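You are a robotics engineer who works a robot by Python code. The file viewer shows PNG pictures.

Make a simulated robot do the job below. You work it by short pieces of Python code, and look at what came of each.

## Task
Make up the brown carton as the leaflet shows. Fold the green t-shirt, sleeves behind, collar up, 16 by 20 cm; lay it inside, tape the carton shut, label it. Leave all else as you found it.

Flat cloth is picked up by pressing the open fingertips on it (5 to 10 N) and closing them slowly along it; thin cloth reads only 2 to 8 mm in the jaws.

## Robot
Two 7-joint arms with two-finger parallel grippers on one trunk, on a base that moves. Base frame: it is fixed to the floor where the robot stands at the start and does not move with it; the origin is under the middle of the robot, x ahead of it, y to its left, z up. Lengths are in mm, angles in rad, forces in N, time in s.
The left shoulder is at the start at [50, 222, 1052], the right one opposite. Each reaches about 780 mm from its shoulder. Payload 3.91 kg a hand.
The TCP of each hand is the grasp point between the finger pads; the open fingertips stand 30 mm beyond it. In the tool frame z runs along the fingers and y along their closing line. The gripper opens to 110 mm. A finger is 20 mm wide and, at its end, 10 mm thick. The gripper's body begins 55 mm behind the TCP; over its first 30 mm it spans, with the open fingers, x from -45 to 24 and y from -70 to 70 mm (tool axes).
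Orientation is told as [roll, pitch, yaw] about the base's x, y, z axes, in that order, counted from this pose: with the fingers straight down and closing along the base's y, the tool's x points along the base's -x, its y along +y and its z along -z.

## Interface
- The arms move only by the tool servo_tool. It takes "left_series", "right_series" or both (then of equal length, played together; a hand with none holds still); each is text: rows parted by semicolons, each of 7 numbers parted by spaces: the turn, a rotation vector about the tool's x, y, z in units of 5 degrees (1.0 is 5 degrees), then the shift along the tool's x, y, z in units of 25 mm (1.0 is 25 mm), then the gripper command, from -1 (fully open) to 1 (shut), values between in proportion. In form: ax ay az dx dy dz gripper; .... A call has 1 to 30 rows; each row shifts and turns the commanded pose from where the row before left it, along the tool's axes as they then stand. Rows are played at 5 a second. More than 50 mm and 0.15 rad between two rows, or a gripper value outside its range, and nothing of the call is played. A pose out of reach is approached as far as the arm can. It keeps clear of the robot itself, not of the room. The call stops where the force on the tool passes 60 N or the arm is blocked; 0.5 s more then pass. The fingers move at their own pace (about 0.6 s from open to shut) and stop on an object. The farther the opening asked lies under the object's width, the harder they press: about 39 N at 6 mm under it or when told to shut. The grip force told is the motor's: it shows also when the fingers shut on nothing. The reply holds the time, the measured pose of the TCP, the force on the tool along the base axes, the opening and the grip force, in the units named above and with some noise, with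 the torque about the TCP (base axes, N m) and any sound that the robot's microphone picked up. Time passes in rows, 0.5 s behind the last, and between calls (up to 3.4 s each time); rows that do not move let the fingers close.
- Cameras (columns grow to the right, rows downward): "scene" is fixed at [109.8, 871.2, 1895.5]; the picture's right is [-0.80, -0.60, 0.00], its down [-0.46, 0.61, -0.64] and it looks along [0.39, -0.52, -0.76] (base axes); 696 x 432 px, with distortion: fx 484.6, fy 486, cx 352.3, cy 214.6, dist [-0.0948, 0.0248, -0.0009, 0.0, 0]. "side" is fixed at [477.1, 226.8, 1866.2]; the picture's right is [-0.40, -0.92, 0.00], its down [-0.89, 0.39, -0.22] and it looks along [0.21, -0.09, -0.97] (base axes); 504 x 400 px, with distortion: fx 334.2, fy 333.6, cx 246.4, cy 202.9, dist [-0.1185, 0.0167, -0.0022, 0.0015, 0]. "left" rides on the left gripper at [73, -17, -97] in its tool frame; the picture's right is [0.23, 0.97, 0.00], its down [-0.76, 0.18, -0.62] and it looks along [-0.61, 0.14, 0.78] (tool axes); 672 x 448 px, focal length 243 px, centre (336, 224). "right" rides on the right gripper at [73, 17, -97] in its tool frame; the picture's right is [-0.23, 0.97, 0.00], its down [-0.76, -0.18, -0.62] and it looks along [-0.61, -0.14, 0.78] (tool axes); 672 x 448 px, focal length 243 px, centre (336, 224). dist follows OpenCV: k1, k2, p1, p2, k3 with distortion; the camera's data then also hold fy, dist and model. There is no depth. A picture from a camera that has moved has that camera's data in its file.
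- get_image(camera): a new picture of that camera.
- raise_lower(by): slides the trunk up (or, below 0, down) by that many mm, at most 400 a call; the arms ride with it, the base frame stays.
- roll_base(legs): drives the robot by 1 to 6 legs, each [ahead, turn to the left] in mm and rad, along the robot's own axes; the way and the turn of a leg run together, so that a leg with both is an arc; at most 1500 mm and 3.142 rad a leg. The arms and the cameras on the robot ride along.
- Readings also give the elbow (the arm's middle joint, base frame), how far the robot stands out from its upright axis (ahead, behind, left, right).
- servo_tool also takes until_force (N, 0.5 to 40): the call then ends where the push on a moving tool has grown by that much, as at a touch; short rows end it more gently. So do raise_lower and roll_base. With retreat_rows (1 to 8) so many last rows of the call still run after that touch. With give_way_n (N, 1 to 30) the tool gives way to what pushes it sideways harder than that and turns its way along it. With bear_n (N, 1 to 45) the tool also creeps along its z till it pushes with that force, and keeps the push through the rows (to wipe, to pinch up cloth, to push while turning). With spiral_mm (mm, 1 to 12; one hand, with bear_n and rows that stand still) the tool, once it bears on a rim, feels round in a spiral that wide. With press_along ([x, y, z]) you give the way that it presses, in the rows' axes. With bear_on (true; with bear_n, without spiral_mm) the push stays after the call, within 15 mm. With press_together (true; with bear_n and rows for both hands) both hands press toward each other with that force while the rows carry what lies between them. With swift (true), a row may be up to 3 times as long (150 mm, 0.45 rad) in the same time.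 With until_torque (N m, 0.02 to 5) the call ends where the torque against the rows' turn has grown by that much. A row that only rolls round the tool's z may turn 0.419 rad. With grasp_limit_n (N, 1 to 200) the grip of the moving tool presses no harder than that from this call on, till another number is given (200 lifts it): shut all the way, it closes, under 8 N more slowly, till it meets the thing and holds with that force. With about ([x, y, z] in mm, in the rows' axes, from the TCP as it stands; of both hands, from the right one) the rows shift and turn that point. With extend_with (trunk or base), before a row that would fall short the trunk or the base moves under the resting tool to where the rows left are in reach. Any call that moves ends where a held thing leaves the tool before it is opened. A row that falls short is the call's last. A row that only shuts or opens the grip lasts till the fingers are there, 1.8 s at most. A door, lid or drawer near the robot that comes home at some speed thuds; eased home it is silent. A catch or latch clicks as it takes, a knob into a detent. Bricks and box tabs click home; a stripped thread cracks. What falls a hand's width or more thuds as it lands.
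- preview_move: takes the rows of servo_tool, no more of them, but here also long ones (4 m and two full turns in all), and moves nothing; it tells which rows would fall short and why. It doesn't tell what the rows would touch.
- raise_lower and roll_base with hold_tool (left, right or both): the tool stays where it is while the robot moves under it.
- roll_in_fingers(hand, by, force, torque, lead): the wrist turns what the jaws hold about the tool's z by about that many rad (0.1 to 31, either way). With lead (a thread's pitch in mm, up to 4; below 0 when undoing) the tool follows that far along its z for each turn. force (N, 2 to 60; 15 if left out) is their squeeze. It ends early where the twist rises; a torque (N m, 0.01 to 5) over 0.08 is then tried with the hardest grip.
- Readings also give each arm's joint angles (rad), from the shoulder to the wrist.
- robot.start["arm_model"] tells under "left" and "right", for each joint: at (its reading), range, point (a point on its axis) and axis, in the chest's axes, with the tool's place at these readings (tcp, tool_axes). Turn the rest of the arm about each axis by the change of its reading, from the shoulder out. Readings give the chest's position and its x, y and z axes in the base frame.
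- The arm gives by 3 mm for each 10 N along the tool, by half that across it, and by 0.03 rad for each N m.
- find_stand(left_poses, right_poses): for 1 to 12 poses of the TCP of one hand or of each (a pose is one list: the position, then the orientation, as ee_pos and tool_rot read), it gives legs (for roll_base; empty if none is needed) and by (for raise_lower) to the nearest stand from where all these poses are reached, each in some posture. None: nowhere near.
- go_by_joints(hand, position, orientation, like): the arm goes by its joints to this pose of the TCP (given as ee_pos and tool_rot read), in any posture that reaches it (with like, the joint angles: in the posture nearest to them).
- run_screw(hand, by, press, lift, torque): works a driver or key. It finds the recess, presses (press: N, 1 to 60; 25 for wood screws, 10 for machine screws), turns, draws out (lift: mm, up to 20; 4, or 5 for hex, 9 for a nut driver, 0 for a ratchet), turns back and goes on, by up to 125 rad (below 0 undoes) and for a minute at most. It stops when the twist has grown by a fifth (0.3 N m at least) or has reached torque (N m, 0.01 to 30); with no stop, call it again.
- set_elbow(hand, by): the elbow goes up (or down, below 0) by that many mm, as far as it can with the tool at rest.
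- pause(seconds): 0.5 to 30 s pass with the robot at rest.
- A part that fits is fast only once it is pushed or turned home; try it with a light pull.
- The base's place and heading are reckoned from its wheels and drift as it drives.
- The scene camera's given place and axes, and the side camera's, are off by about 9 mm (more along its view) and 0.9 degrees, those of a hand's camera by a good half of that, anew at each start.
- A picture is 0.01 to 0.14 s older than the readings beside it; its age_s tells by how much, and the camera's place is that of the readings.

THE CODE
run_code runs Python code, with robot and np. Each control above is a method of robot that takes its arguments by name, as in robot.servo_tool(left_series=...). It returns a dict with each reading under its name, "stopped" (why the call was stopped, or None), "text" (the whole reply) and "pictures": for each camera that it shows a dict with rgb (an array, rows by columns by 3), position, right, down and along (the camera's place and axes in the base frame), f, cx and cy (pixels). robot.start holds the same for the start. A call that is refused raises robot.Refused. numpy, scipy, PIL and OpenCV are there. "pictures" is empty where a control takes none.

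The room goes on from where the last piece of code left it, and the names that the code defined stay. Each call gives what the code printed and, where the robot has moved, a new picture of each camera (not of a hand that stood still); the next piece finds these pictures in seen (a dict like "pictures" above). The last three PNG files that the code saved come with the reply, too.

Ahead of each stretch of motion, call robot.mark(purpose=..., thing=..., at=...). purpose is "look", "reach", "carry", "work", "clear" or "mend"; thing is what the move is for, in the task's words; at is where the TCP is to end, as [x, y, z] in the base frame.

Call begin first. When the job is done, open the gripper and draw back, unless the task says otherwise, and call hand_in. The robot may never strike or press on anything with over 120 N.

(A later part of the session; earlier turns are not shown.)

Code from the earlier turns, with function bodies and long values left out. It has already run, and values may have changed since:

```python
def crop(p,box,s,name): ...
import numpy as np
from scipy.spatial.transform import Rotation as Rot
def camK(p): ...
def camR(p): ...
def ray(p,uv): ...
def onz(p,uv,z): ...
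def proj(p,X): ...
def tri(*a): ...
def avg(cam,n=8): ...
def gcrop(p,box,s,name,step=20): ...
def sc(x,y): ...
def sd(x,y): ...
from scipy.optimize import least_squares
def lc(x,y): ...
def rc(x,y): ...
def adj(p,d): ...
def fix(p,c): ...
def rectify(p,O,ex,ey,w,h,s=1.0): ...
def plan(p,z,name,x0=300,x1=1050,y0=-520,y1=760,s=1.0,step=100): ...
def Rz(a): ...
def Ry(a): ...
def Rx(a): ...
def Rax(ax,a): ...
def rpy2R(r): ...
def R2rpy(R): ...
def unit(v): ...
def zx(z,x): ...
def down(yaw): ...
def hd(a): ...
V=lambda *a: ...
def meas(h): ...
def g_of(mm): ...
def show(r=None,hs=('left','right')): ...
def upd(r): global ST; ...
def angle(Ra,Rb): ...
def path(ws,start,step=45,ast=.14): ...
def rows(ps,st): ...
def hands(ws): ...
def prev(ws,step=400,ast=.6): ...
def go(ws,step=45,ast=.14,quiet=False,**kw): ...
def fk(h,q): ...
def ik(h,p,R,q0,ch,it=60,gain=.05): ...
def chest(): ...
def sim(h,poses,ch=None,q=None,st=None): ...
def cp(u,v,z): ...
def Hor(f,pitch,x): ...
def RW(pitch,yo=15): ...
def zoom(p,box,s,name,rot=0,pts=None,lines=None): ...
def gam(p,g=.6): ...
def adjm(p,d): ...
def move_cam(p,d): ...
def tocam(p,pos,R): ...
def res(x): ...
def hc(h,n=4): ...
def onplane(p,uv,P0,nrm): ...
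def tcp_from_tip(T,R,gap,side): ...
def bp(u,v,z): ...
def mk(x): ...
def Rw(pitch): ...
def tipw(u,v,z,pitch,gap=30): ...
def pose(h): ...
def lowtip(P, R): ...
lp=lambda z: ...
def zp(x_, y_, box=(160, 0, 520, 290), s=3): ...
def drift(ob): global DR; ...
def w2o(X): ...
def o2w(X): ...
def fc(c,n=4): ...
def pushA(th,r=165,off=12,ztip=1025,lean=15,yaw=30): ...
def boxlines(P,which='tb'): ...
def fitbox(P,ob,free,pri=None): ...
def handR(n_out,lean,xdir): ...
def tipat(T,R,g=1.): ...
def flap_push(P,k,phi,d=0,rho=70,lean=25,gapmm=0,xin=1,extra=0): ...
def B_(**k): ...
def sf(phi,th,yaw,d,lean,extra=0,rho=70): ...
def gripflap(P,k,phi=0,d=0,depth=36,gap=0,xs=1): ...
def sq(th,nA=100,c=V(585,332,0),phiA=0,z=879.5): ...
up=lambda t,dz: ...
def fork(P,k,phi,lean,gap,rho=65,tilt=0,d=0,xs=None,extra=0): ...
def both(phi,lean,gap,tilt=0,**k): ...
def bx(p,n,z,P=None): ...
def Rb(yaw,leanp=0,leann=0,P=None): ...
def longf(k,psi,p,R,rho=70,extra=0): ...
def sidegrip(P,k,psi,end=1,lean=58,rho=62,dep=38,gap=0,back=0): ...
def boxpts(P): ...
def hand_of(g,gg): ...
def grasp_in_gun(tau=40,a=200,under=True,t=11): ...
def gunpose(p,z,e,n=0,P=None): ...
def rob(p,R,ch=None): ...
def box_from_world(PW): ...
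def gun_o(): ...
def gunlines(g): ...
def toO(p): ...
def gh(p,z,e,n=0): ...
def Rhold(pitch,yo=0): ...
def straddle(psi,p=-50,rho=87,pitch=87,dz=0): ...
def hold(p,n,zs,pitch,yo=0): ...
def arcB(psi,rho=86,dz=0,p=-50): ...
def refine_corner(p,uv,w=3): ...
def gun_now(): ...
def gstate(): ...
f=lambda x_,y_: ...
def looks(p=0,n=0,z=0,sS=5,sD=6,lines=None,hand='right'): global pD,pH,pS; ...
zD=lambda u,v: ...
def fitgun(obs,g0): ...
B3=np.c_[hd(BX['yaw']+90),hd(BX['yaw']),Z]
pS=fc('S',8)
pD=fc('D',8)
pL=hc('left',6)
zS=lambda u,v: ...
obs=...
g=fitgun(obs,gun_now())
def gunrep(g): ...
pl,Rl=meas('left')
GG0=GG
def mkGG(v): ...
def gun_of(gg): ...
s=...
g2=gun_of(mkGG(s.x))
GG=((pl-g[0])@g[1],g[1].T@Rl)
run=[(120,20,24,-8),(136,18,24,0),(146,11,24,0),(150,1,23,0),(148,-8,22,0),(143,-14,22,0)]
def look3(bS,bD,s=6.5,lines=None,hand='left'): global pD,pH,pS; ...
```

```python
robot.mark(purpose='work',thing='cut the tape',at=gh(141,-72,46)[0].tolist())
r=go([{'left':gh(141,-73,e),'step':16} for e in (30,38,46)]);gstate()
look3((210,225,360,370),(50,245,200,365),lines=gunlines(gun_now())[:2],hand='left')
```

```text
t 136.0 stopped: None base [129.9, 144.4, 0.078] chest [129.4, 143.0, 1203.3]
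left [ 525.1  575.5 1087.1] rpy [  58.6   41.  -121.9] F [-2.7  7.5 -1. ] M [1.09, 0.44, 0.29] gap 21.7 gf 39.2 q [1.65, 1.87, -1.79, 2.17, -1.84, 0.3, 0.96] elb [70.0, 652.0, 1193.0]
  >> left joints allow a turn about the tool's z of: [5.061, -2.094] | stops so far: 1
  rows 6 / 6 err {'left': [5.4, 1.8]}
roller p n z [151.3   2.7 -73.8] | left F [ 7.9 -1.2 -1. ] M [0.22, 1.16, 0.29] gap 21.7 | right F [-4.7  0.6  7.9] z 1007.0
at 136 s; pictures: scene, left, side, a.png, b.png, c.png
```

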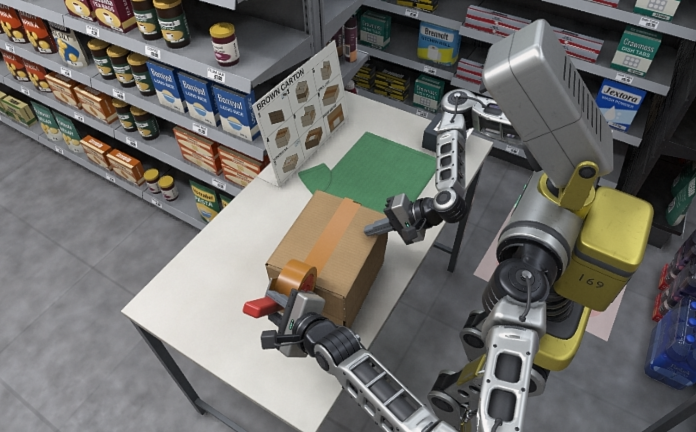

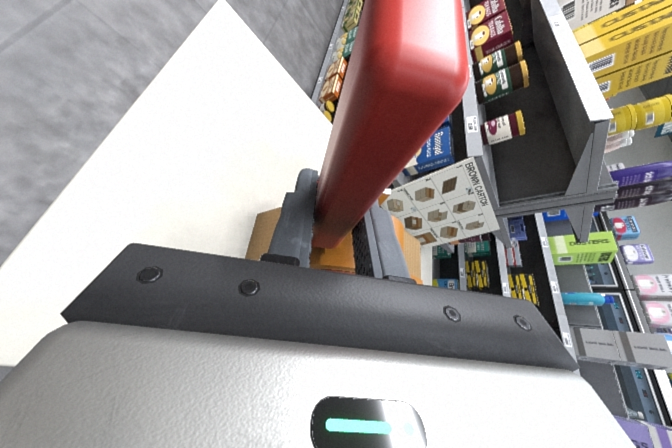

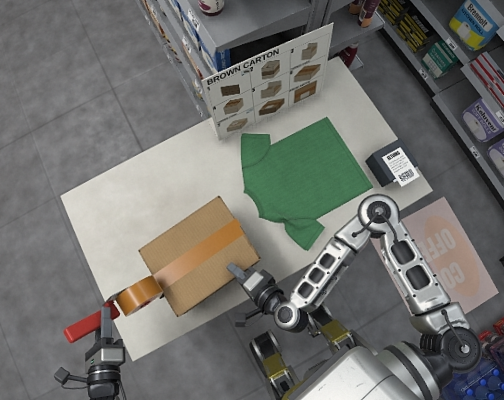

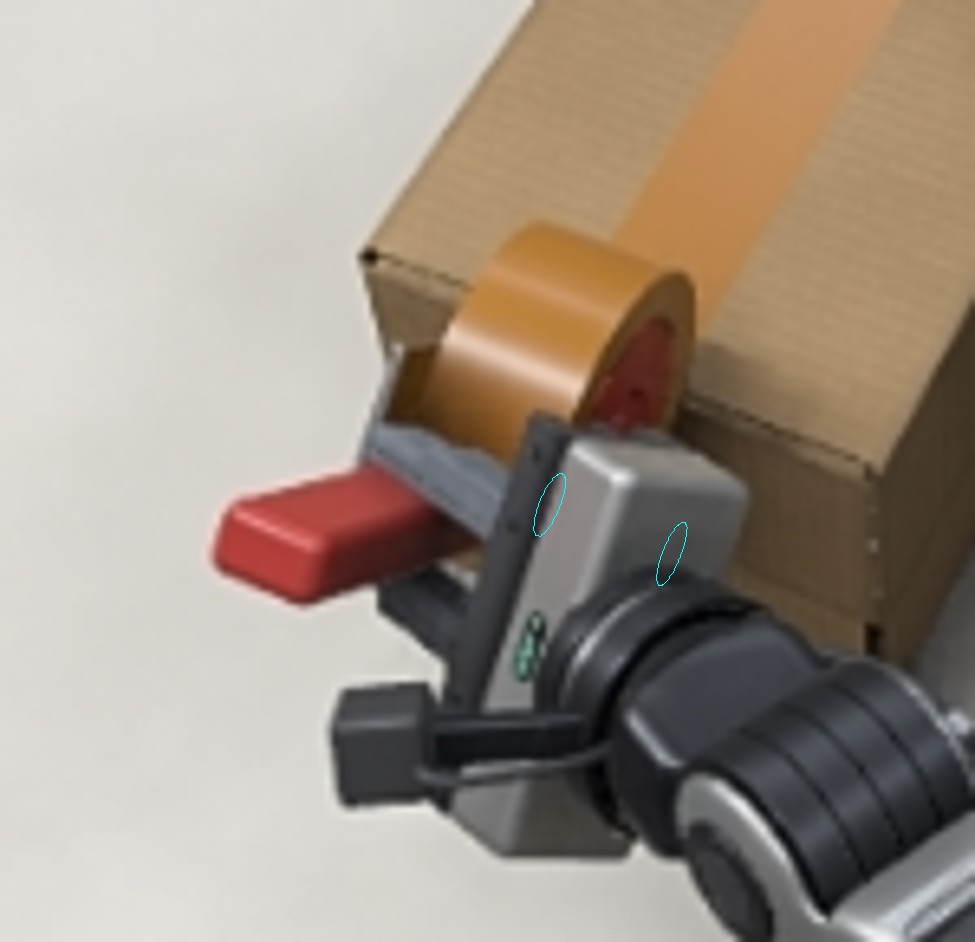

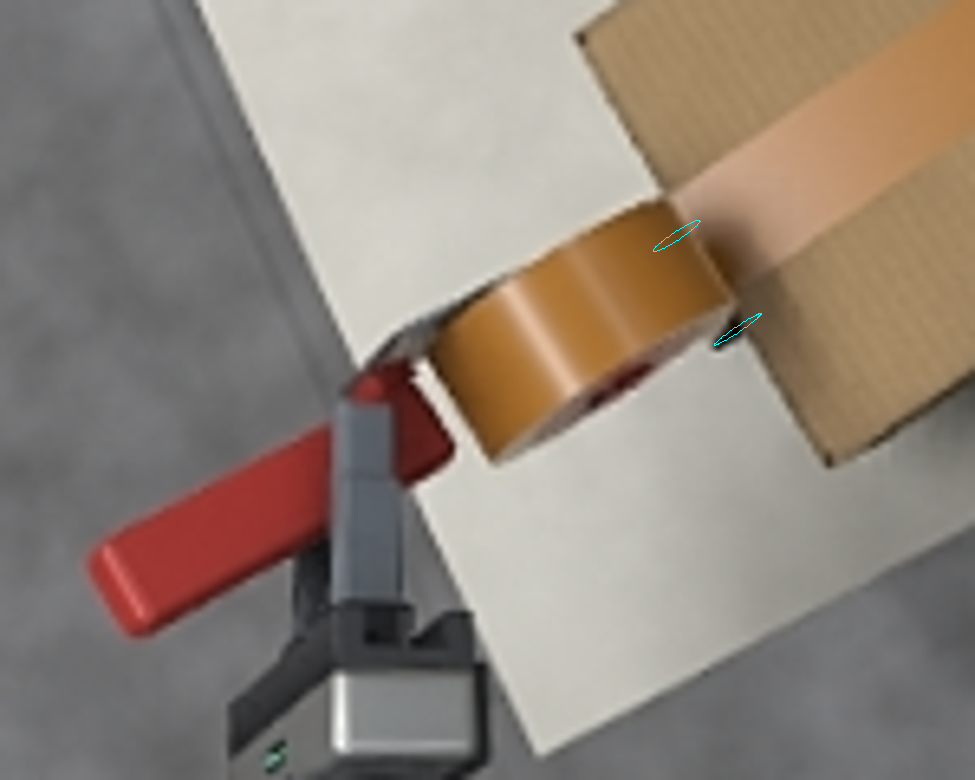

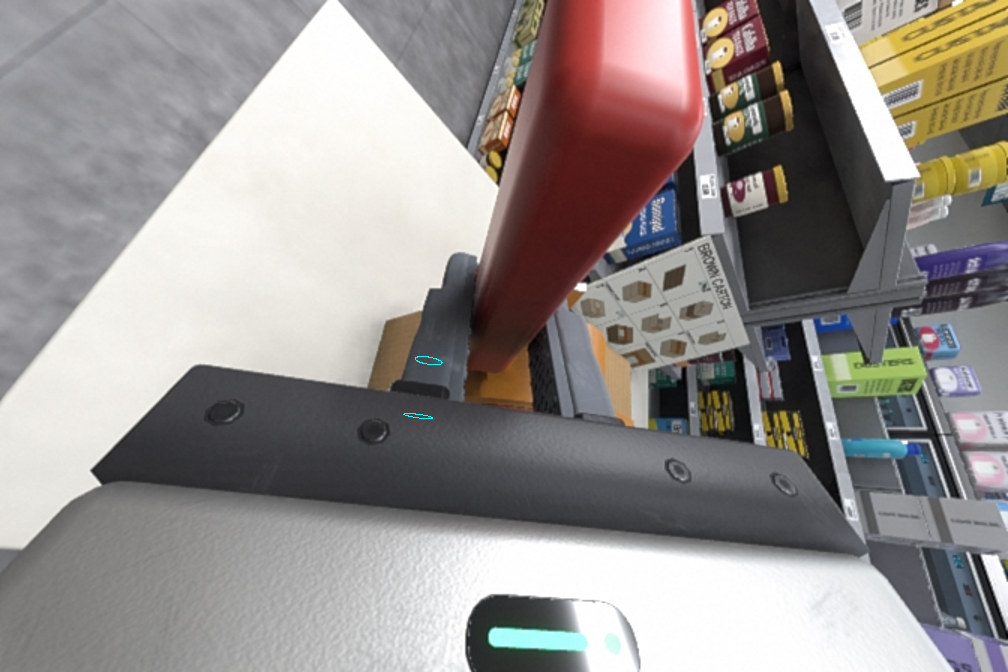

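```python
robot.mark(purpose='work',thing='cut the tape',at=gh(141,-84,46)[0].tolist())
r=go([{'left':gh(139,-78,47),'right':hold(-50,-80,-1.5,36,13),'n':2},{'left':gh(141,-84,46),'n':2}]);gstate()
print(r['text'])
look3((210,225,360,370),(50,245,200,365),hand=None)
```

```text
t 137.1 stopped: None base [129.9, 144.4, 0.078] chest [128.0, 143.2, 1203.4]
left [ 524.2  576.6 1083.1] rpy [  60.8   40.2 -120.3] F [-4.7 18.6 14.6] M [0.28, 0.56, 0.27] gap 21.7 gf 39.7 q [1.63, 1.87, -1.81, 2.16, -1.83, 0.25, 0.96] elb [70.0, 652.0, 1194.0]
right [ 512.7  246.6 1006.5] rpy [ 55.9   6.8 -68.4] F [ 1.9 -7.  10.6] M [-0.28, -0.6, -0.33] gap 0.0 gf 30.1 q [1.43, 0.17, -1.8, 2.13, -2.8, 1.53, 0.28] elb [492.0, -83.0, 1156.0]
  >> left joints allow a turn about the tool's z of: [5.061, -2.094] | right joints allow a turn about the tool's z of: [2.793, -2.618] | stops so far: 1
  rows 4 / 4 err {'left': [11.2, 1.1], 'right': [6.1, 1.5]}
roller p n z [147.3   4.5 -74.3] | left F [19.2 -0.9 14.6] M [0.49, 0.39, 0.27] gap 21.7 | right F [-7.2  0.5 10.6] z 1006.5
time: 137.1
left_ee_pos: [524.2, 576.6, 1083.1]
left_tool_rot: [1.061, 0.702, -2.1]
left_force: [-4.7, 18.6, 14.6]
left_moment: [0.28, 0.56, 0.27]
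left_finger_gap: 21.7
left_finger_force: 39.7
left_joint angles: [1.634, 1.873, -1.806, 2.164, -1.831, 0.253, 0.958]
left_elbow: [70.0, 652.0, 1194.0]
right_ee_pos: [512.7, 246.6, 1006.5]
right_tool_rot: [0.976, 0.119, -1.194]
right_force: [1.9, -7.0, 10.6]
right_moment: [-0.28, -0.6, -0.33]
right_finger_gap: 0.0
right_finger_force: 30.1
right_joint angles: [1.426, 0.169, -1.799, 2.126, -2.805, 1.527, 0.281]
right_elbow: [492.0, -83.0, 1156.0]
left joints allow a turn about the tool's z of: [5.061, -2.094]
right joints allow a turn about the tool's z of: [2.793, -2.618]
trunk travel left (down, up): [-446.0, 37.0]
robot x, y, heading: [129.9, 144.4, 0.078]
stands out: [460.0, 290.0, 570.0, 320.0]
chest position: [128.0, 143.2, 1203.4]
chest axes: [[0.9969, 0.0789, 0.0019], [-0.0789, 0.9969, -0.0006], [-0.0019, 0.0004, 1.0]]
stops so far: 1
at 137 s; pictures: scene, left, side, a.png, b.png
```

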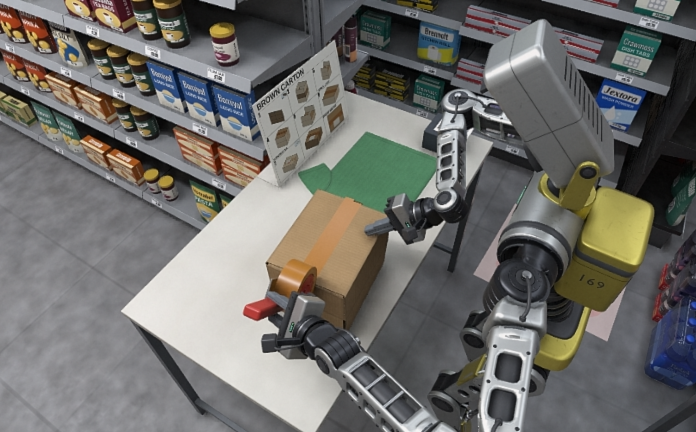

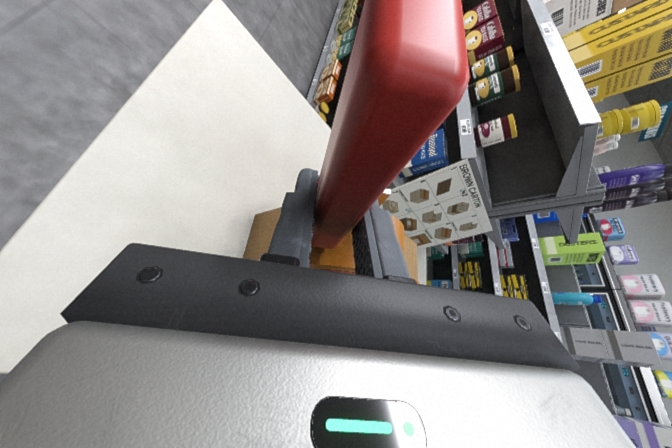

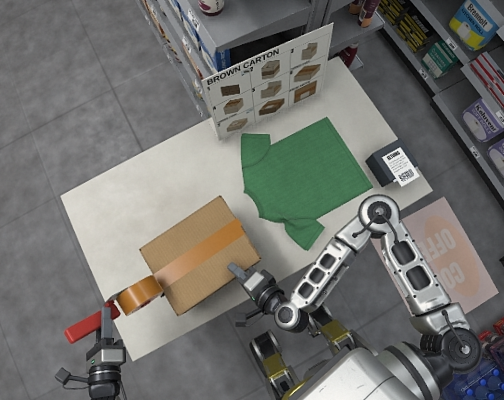

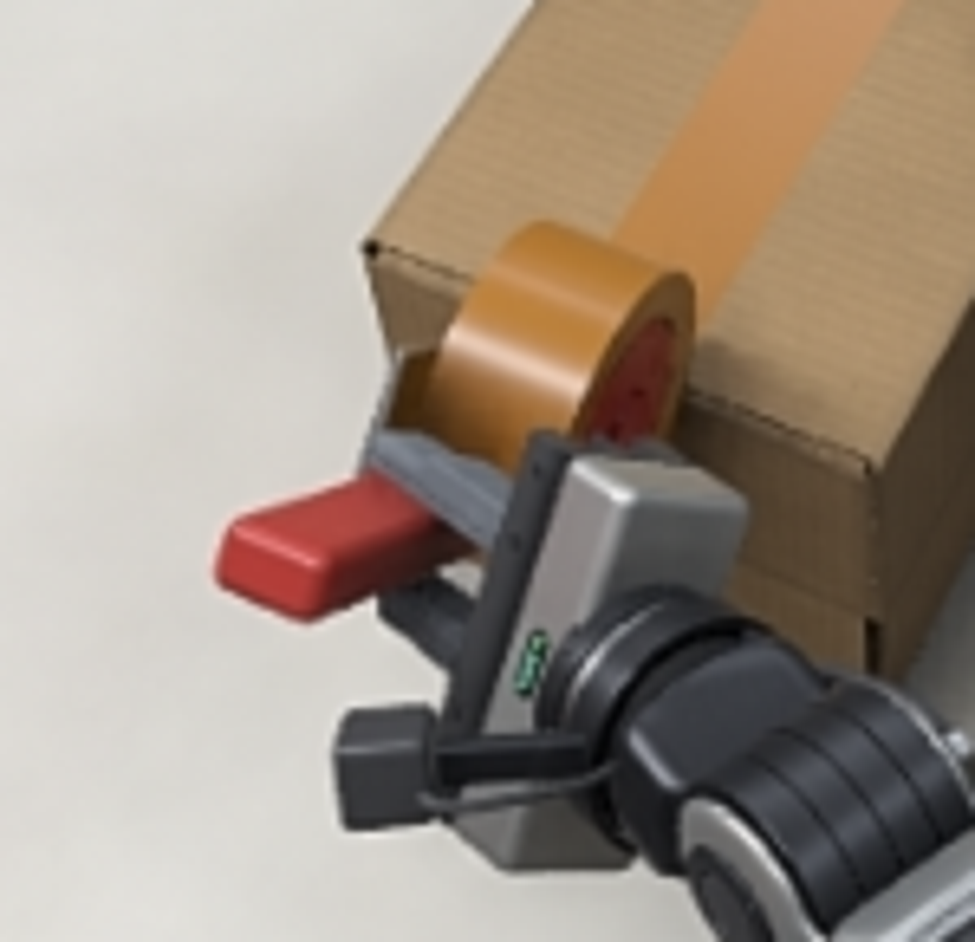

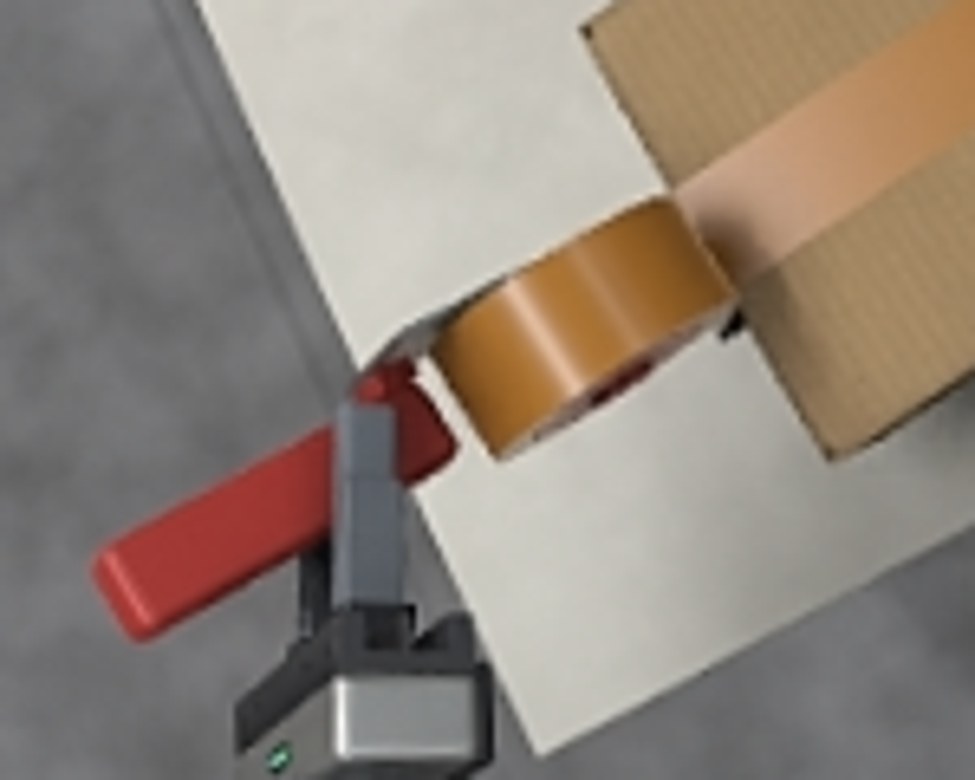

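```python
robot.mark(purpose='clear',thing='tape gun off the wall',at=gh(172,-76,24)[0].tolist())
r=go([{'left':gh(147,-74,45),'right':hold(-50,-80,0,36,13)},{'left':gh(158,-74,38),'step':20},{'left':gh(172,-76,24),'step':20}]);gstate()
look3((210,245,360,390),(50,245,200,365),hand='left')
```

```text
t 138.9 stopped: None base [129.9, 144.4, 0.078] chest [129.7, 142.8, 1203.3]
left [ 508.3  657.3 1026.9] rpy [  75.7   22.6 -113.1] F [-1.7 -1.6 -1.8] M [0.42, 0.6, 0.67] gap 21.7 gf 39.1 q [2.29, 2.04, -2.42, 1.75, -0.59, 0.53, -0.24] elb [58.0, 632.0, 1110.0]
right [ 512.8  248.  1007.3] rpy [ 55.7   7.2 -68. ] F [ 1.1 -1.3  6.9] M [-0.04, -0.5, 0.01] gap 0.0 gf 30.5 q [1.43, 0.17, -1.79, 2.13, -2.8, 1.52, 0.28] elb [492.0, -83.0, 1157.0]
  >> left joints allow a turn about the tool's z of: [3.142, -4.189] | right joints allow a turn about the tool's z of: [2.793, -2.618] | stops so far: 1
  rows 7 / 7 err {'left': [1.5, 0.4], 'right': [5.0, 1.1]}
roller p n z [172.2   1.2 -75.9] | left F [-1.2 -2.  -1.8] M [0.51, 0.53, 0.67] gap 21.7 | right F [-1.5  0.8  6.9] z 1007.3
at 139 s; pictures: scene, left, side, a.png, b.png, c.png
```

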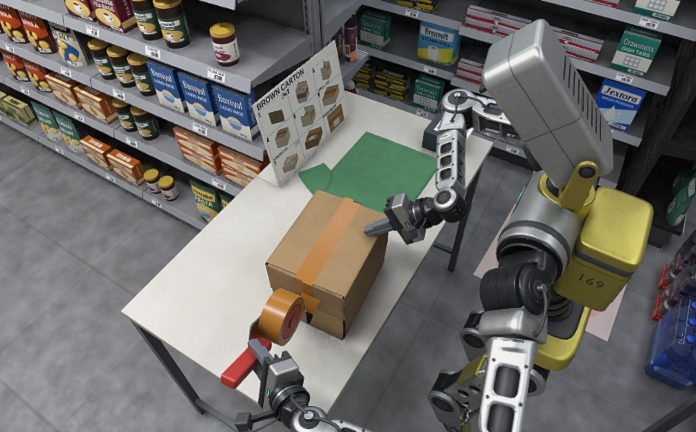

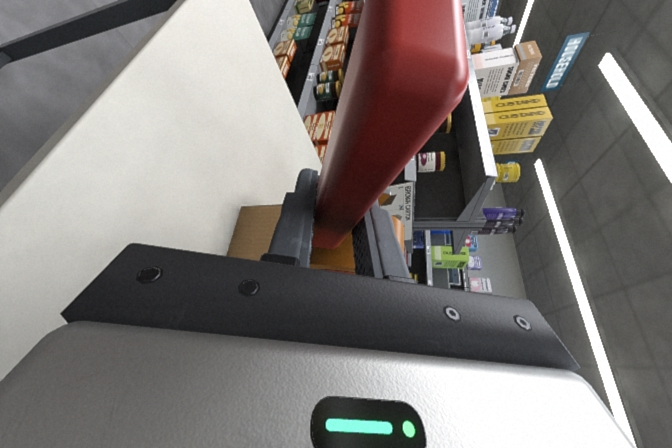

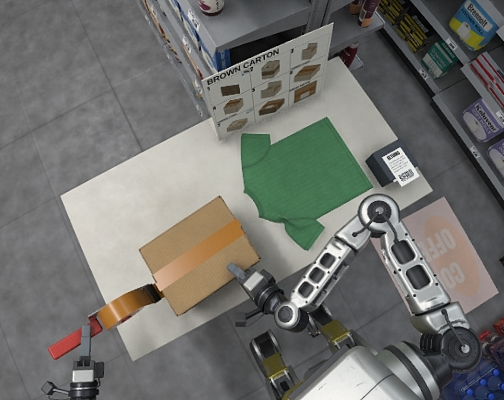

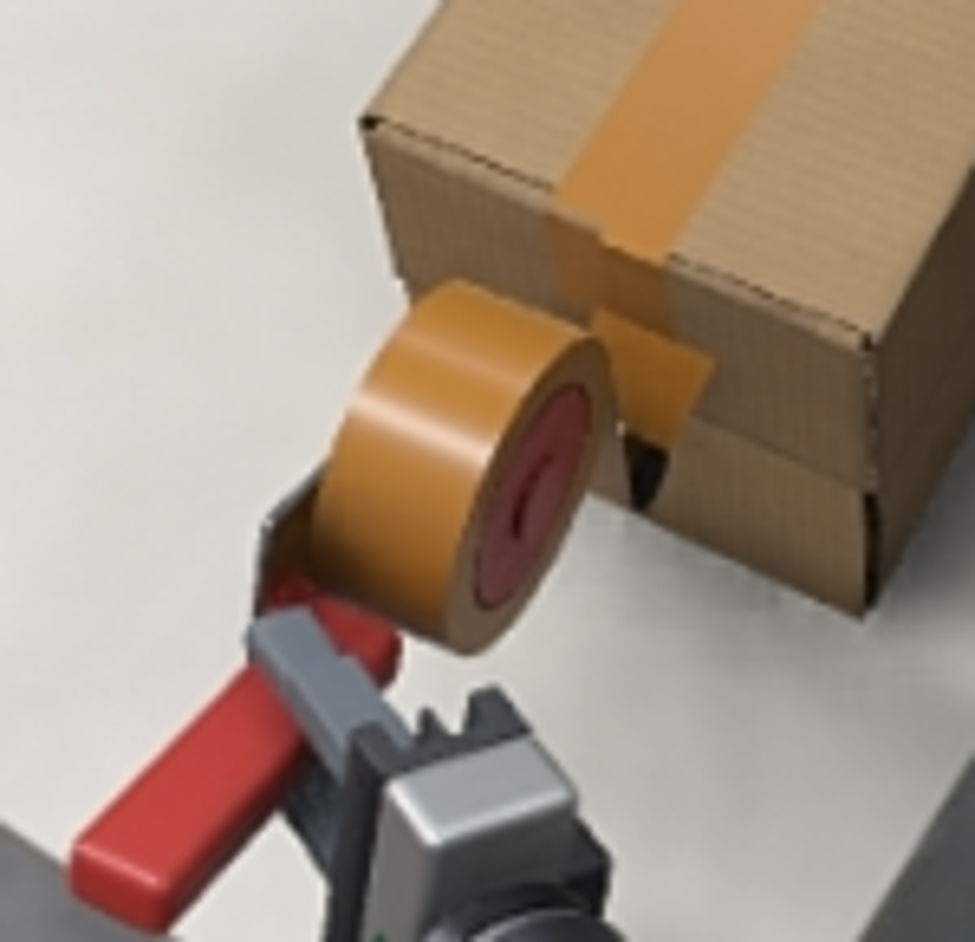

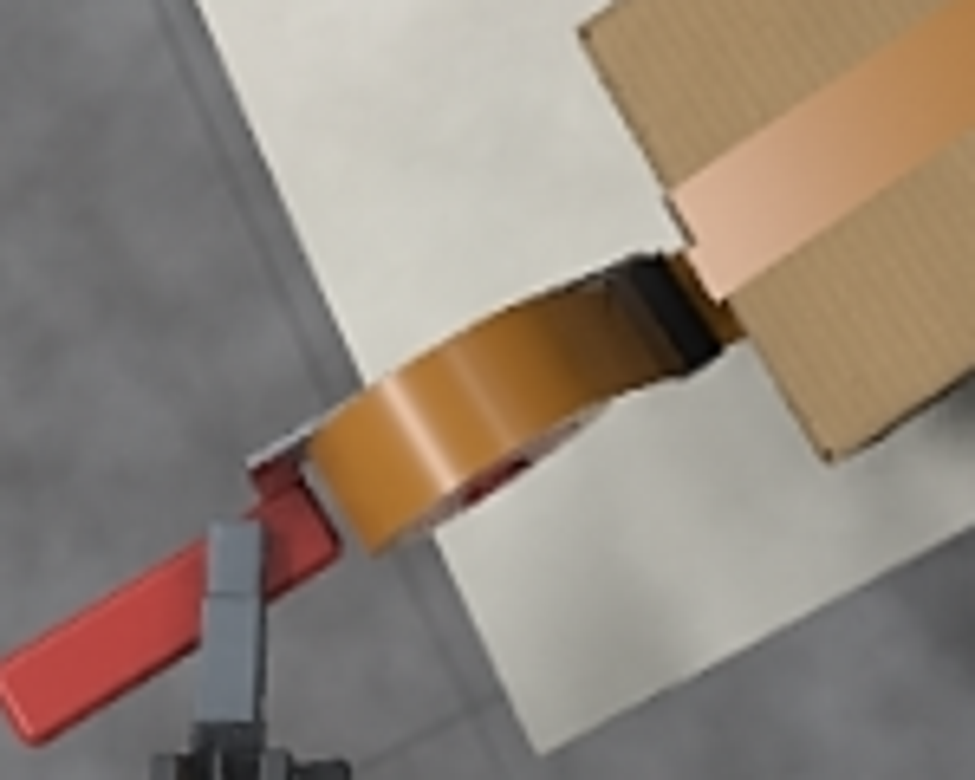

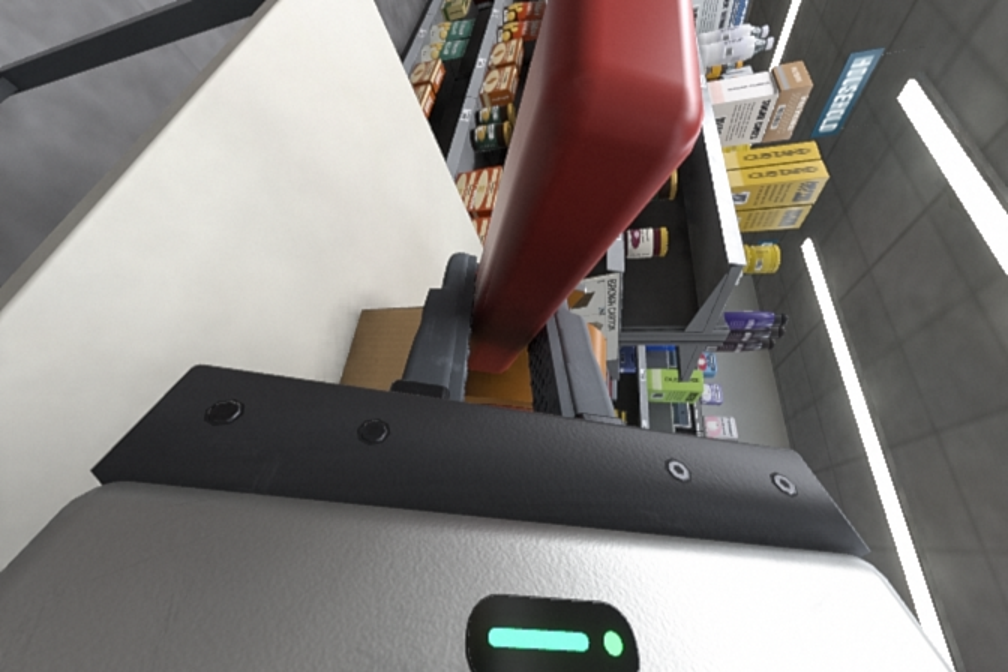

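```python
pS=fc('S',12);pD=fc('D',12)
zoom(pS,(280,265,350,335),14,'a.png')
zoom(pD,(135,265,185,315),18,'b.png')
g=gun_now();print(proj(pS,g[0]+g[1]@V(0,0,-24.5)))
```

```text
[[309.3 317.7]]
at 139 s; pictures: a.png, b.png
```

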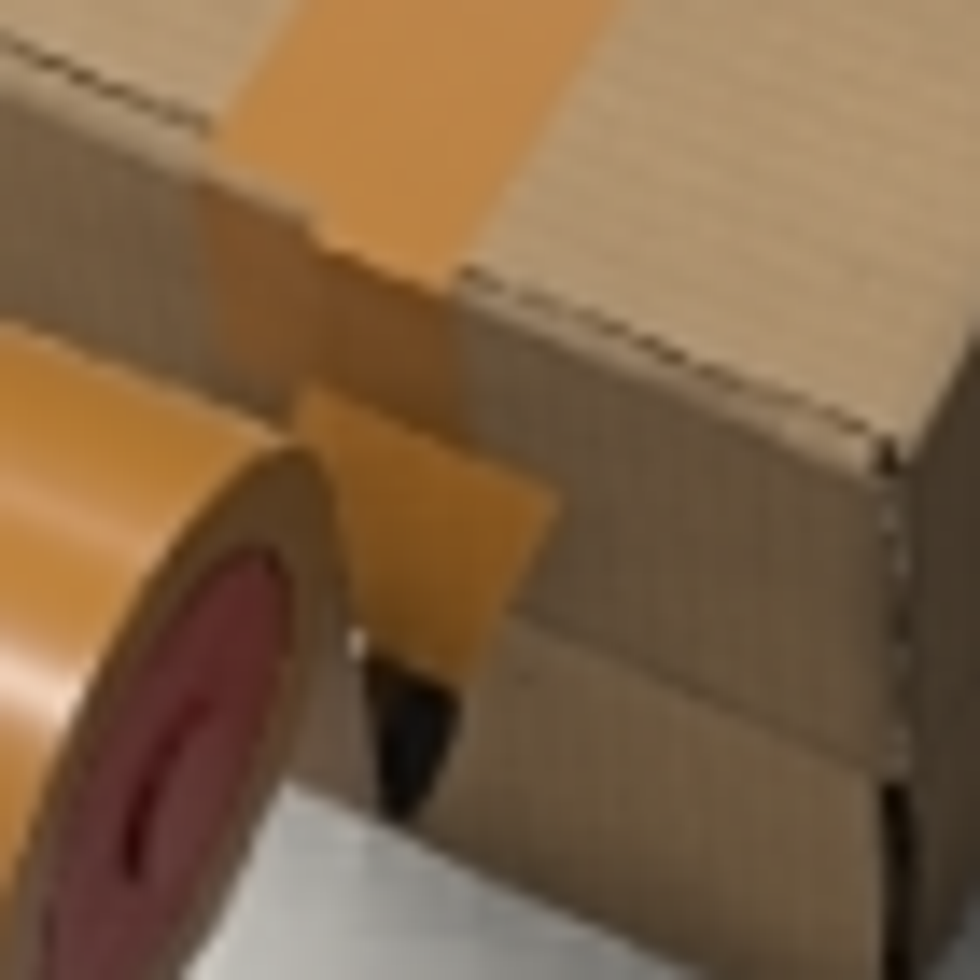

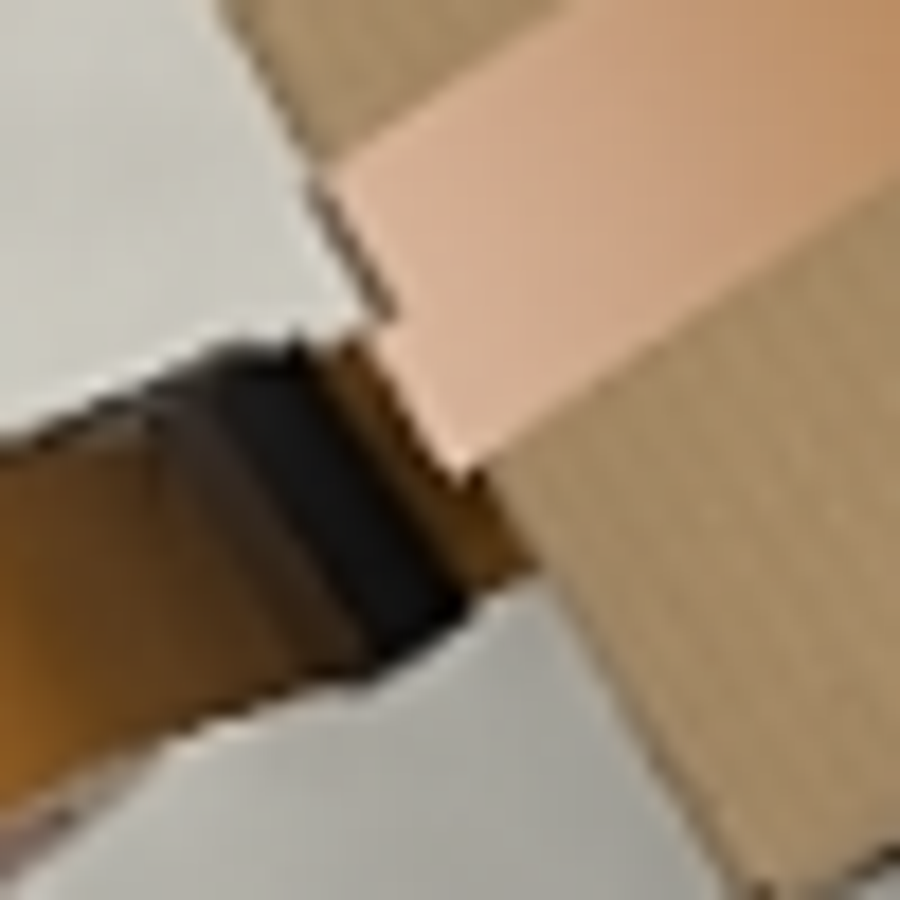

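```python
zS=lambda u,v:(280+u/14-.5,265+v/14-.5)
for uv in [(305,385),(560,495),(455,300),(200,180),(870,480),(880,780)]:
    print(uv,(onplane(pS,zS(*uv),bx(133,0,0),B3[:,0])-bx(0,0,0))@B3)
robot.mark(purpose='work',thing='cut the tape',at=gh(149,-88,44)[0].tolist())
r=go([{'left':gh(164,-88,37),'step':18},{'left':gh(154,-89,43),'step':12},{'left':gh(149,-88,44),'n':2}]);gstate()
look3((230,225,380,370),(70,245,220,365),hand=None)
```

```text
(305, 385) [133.   15.4 -48.9]
(560, 495) [133.  -31.3 -52. ]
(455, 300) [133.  -15.7  -3.7]
(200, 180) [133.   29.5   2.7]
(870, 480) [133.  -88.   -9.5]
(880, 780) [ 133.   -87.7 -104.9]
t 141.3 stopped: None base [129.9, 144.4, 0.078] chest [129.6, 142.6, 1203.8]
left [ 522.3  585.7 1066.4] rpy [  61.8   37.9 -120.4] F [-2.1  0.6 -2.8] M [0.22, 0.48, 0.43] gap 21.7 gf 38.9 q [1.3, 1.86, -1.6, 2.11, -1.35, 0.1, 0.53] elb [76.0, 653.0, 1221.0]
  >> left joints allow a turn about the tool's z of: [3.665, -6.283] | stops so far: 1
  rows 8 / 8 err {'left': [1.5, 0.3]}
roller p n z [149.5   0.2 -86.7] | left F [ 1.  -1.9 -2.8] M [0.43, 0.31, 0.43] gap 21.7 | right F [-1.5  1.1  6.7] z 1007.2
at 141 s; pictures: scene, left, side, a.png, b.png
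```

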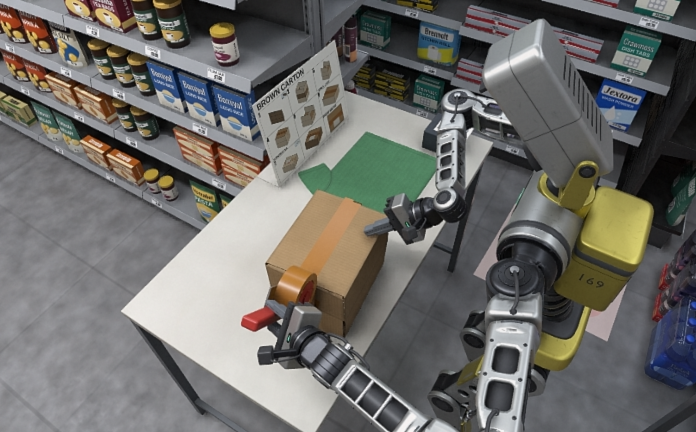

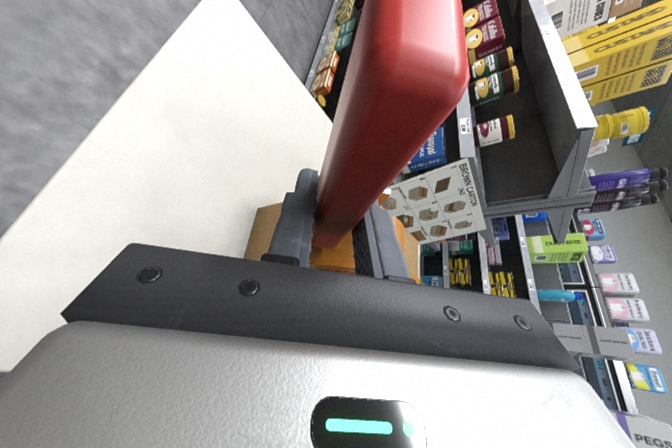

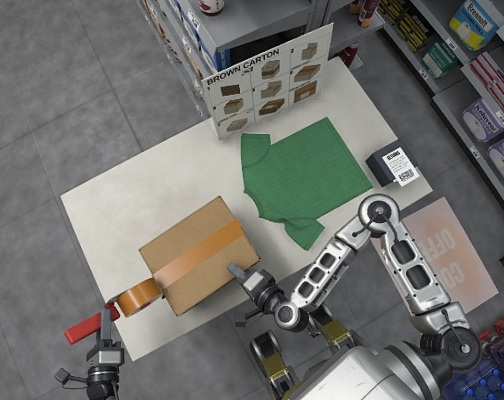

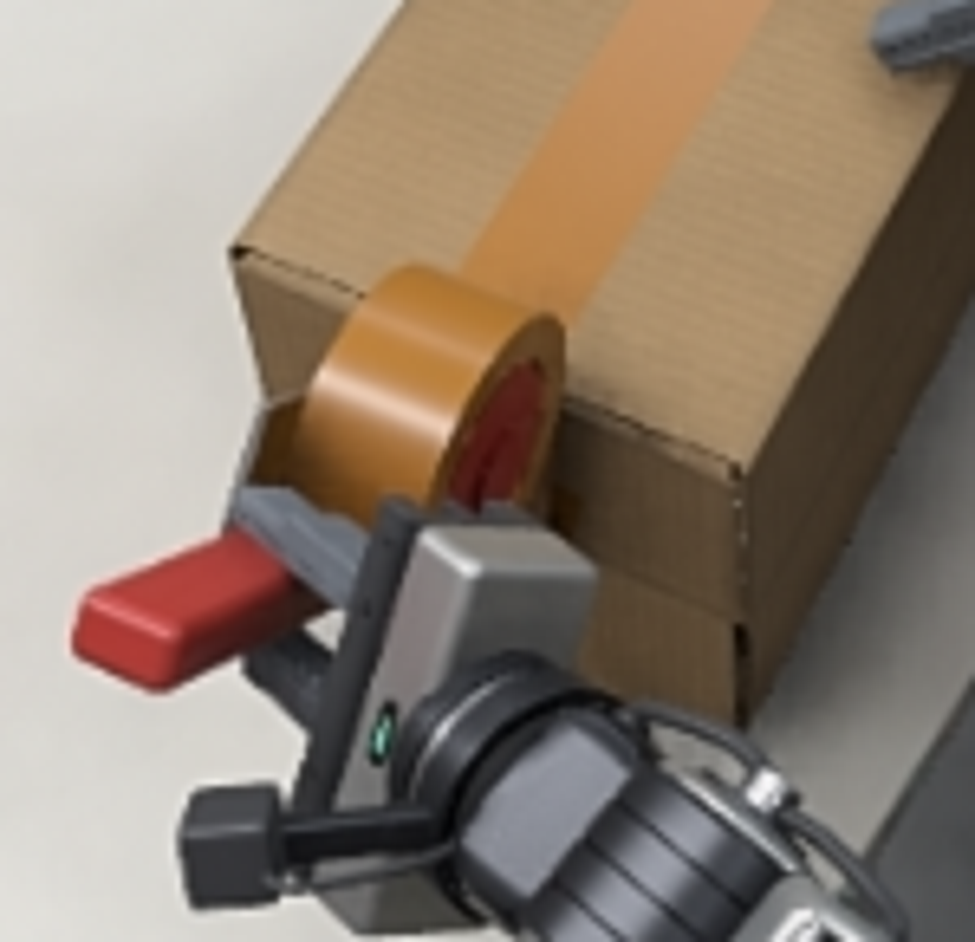

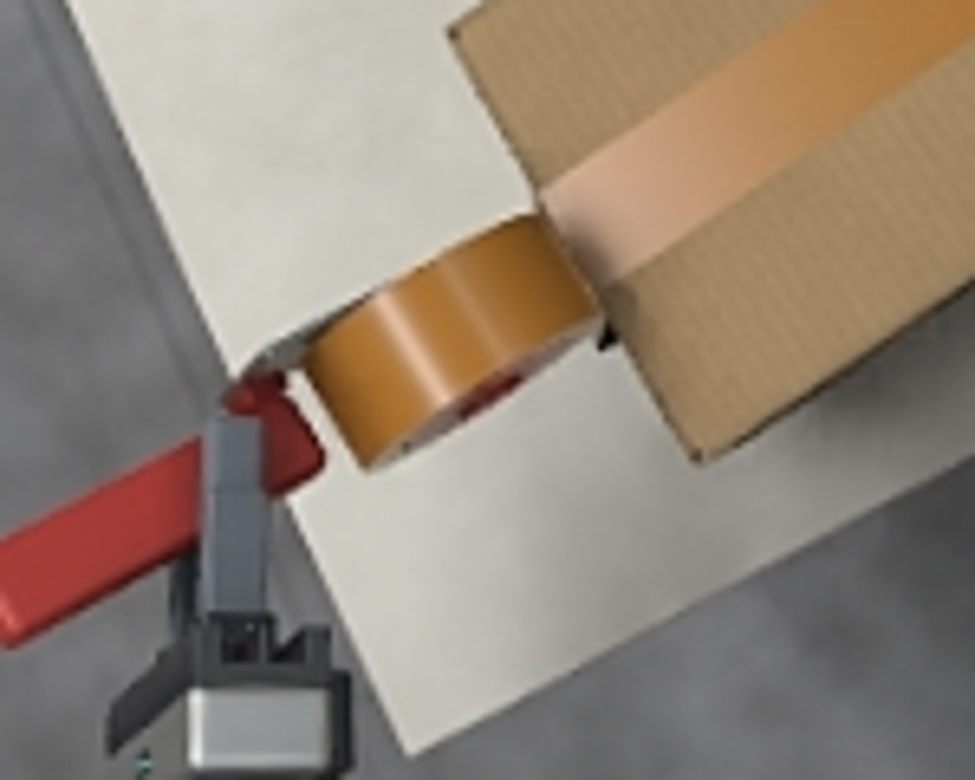

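```python
r=go([{'left':gh(144,-87,46,-4),'n':2},{'left':gh(144,-87,46,-4),'n':1}]);gstate()
if 'heard' not in r['text']:
    r=go([{'left':gh(146,-96,45,-4),'n':3}]);gstate()
look3((230,225,380,370),(70,245,220,365),hand=None)
```

```text
t 142.2 stopped: None base [129.9, 144.4, 0.078] chest [129.4, 143.2, 1204.3]
left [ 520.1  577.6 1072.2] rpy [  58.4   40.5 -122.1] F [-3.   7.1 -2.5] M [0.8, 0.58, 0.23] gap 21.7 gf 38.5 q [1.32, 1.87, -1.59, 2.17, -1.93, 0.17, 1.07] elb [73.0, 653.0, 1221.0]
  >> left joints allow a turn about the tool's z of: [5.061, -2.094] | stops so far: 1
  rows 3 / 3 err {'left': [5.0, 1.5]}
roller p n z [153.5  -3.3 -88.4] | left F [ 7.6 -1.5 -2.5] M [0.41, 0.9, 0.23] gap 21.7 | right F [-2.5  0.5  7.8] z 1007.2
t 143.3 stopped: None base [129.9, 144.4, 0.078] chest [128.9, 143.1, 1204.3]
left [ 519.3  581.3 1064. ] rpy [  60.6   38.9 -120.9] F [-4.3  8.9  3.8] M [0.3, 0.42, 0.46] gap 21.7 gf 38.9 q [1.21, 1.86, -1.54, 2.14, -1.81, 0.08, 0.98] elb [77.0, 653.0, 1228.0]
  >> left joints allow a turn about the tool's z of: [5.061, -2.094] | stops so far: 1
  rows 3 / 3 err {'left': [5.6, 0.2]}
roller p n z [150.   -3.3 -91.9] | left F [ 9.6 -2.5  3.8] M [0.35, 0.38, 0.46] gap 21.7 | right F [-2.9  0.4  7.8] z 1007.1
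at 143 s; pictures: scene, left, side, a.png, b.png
```

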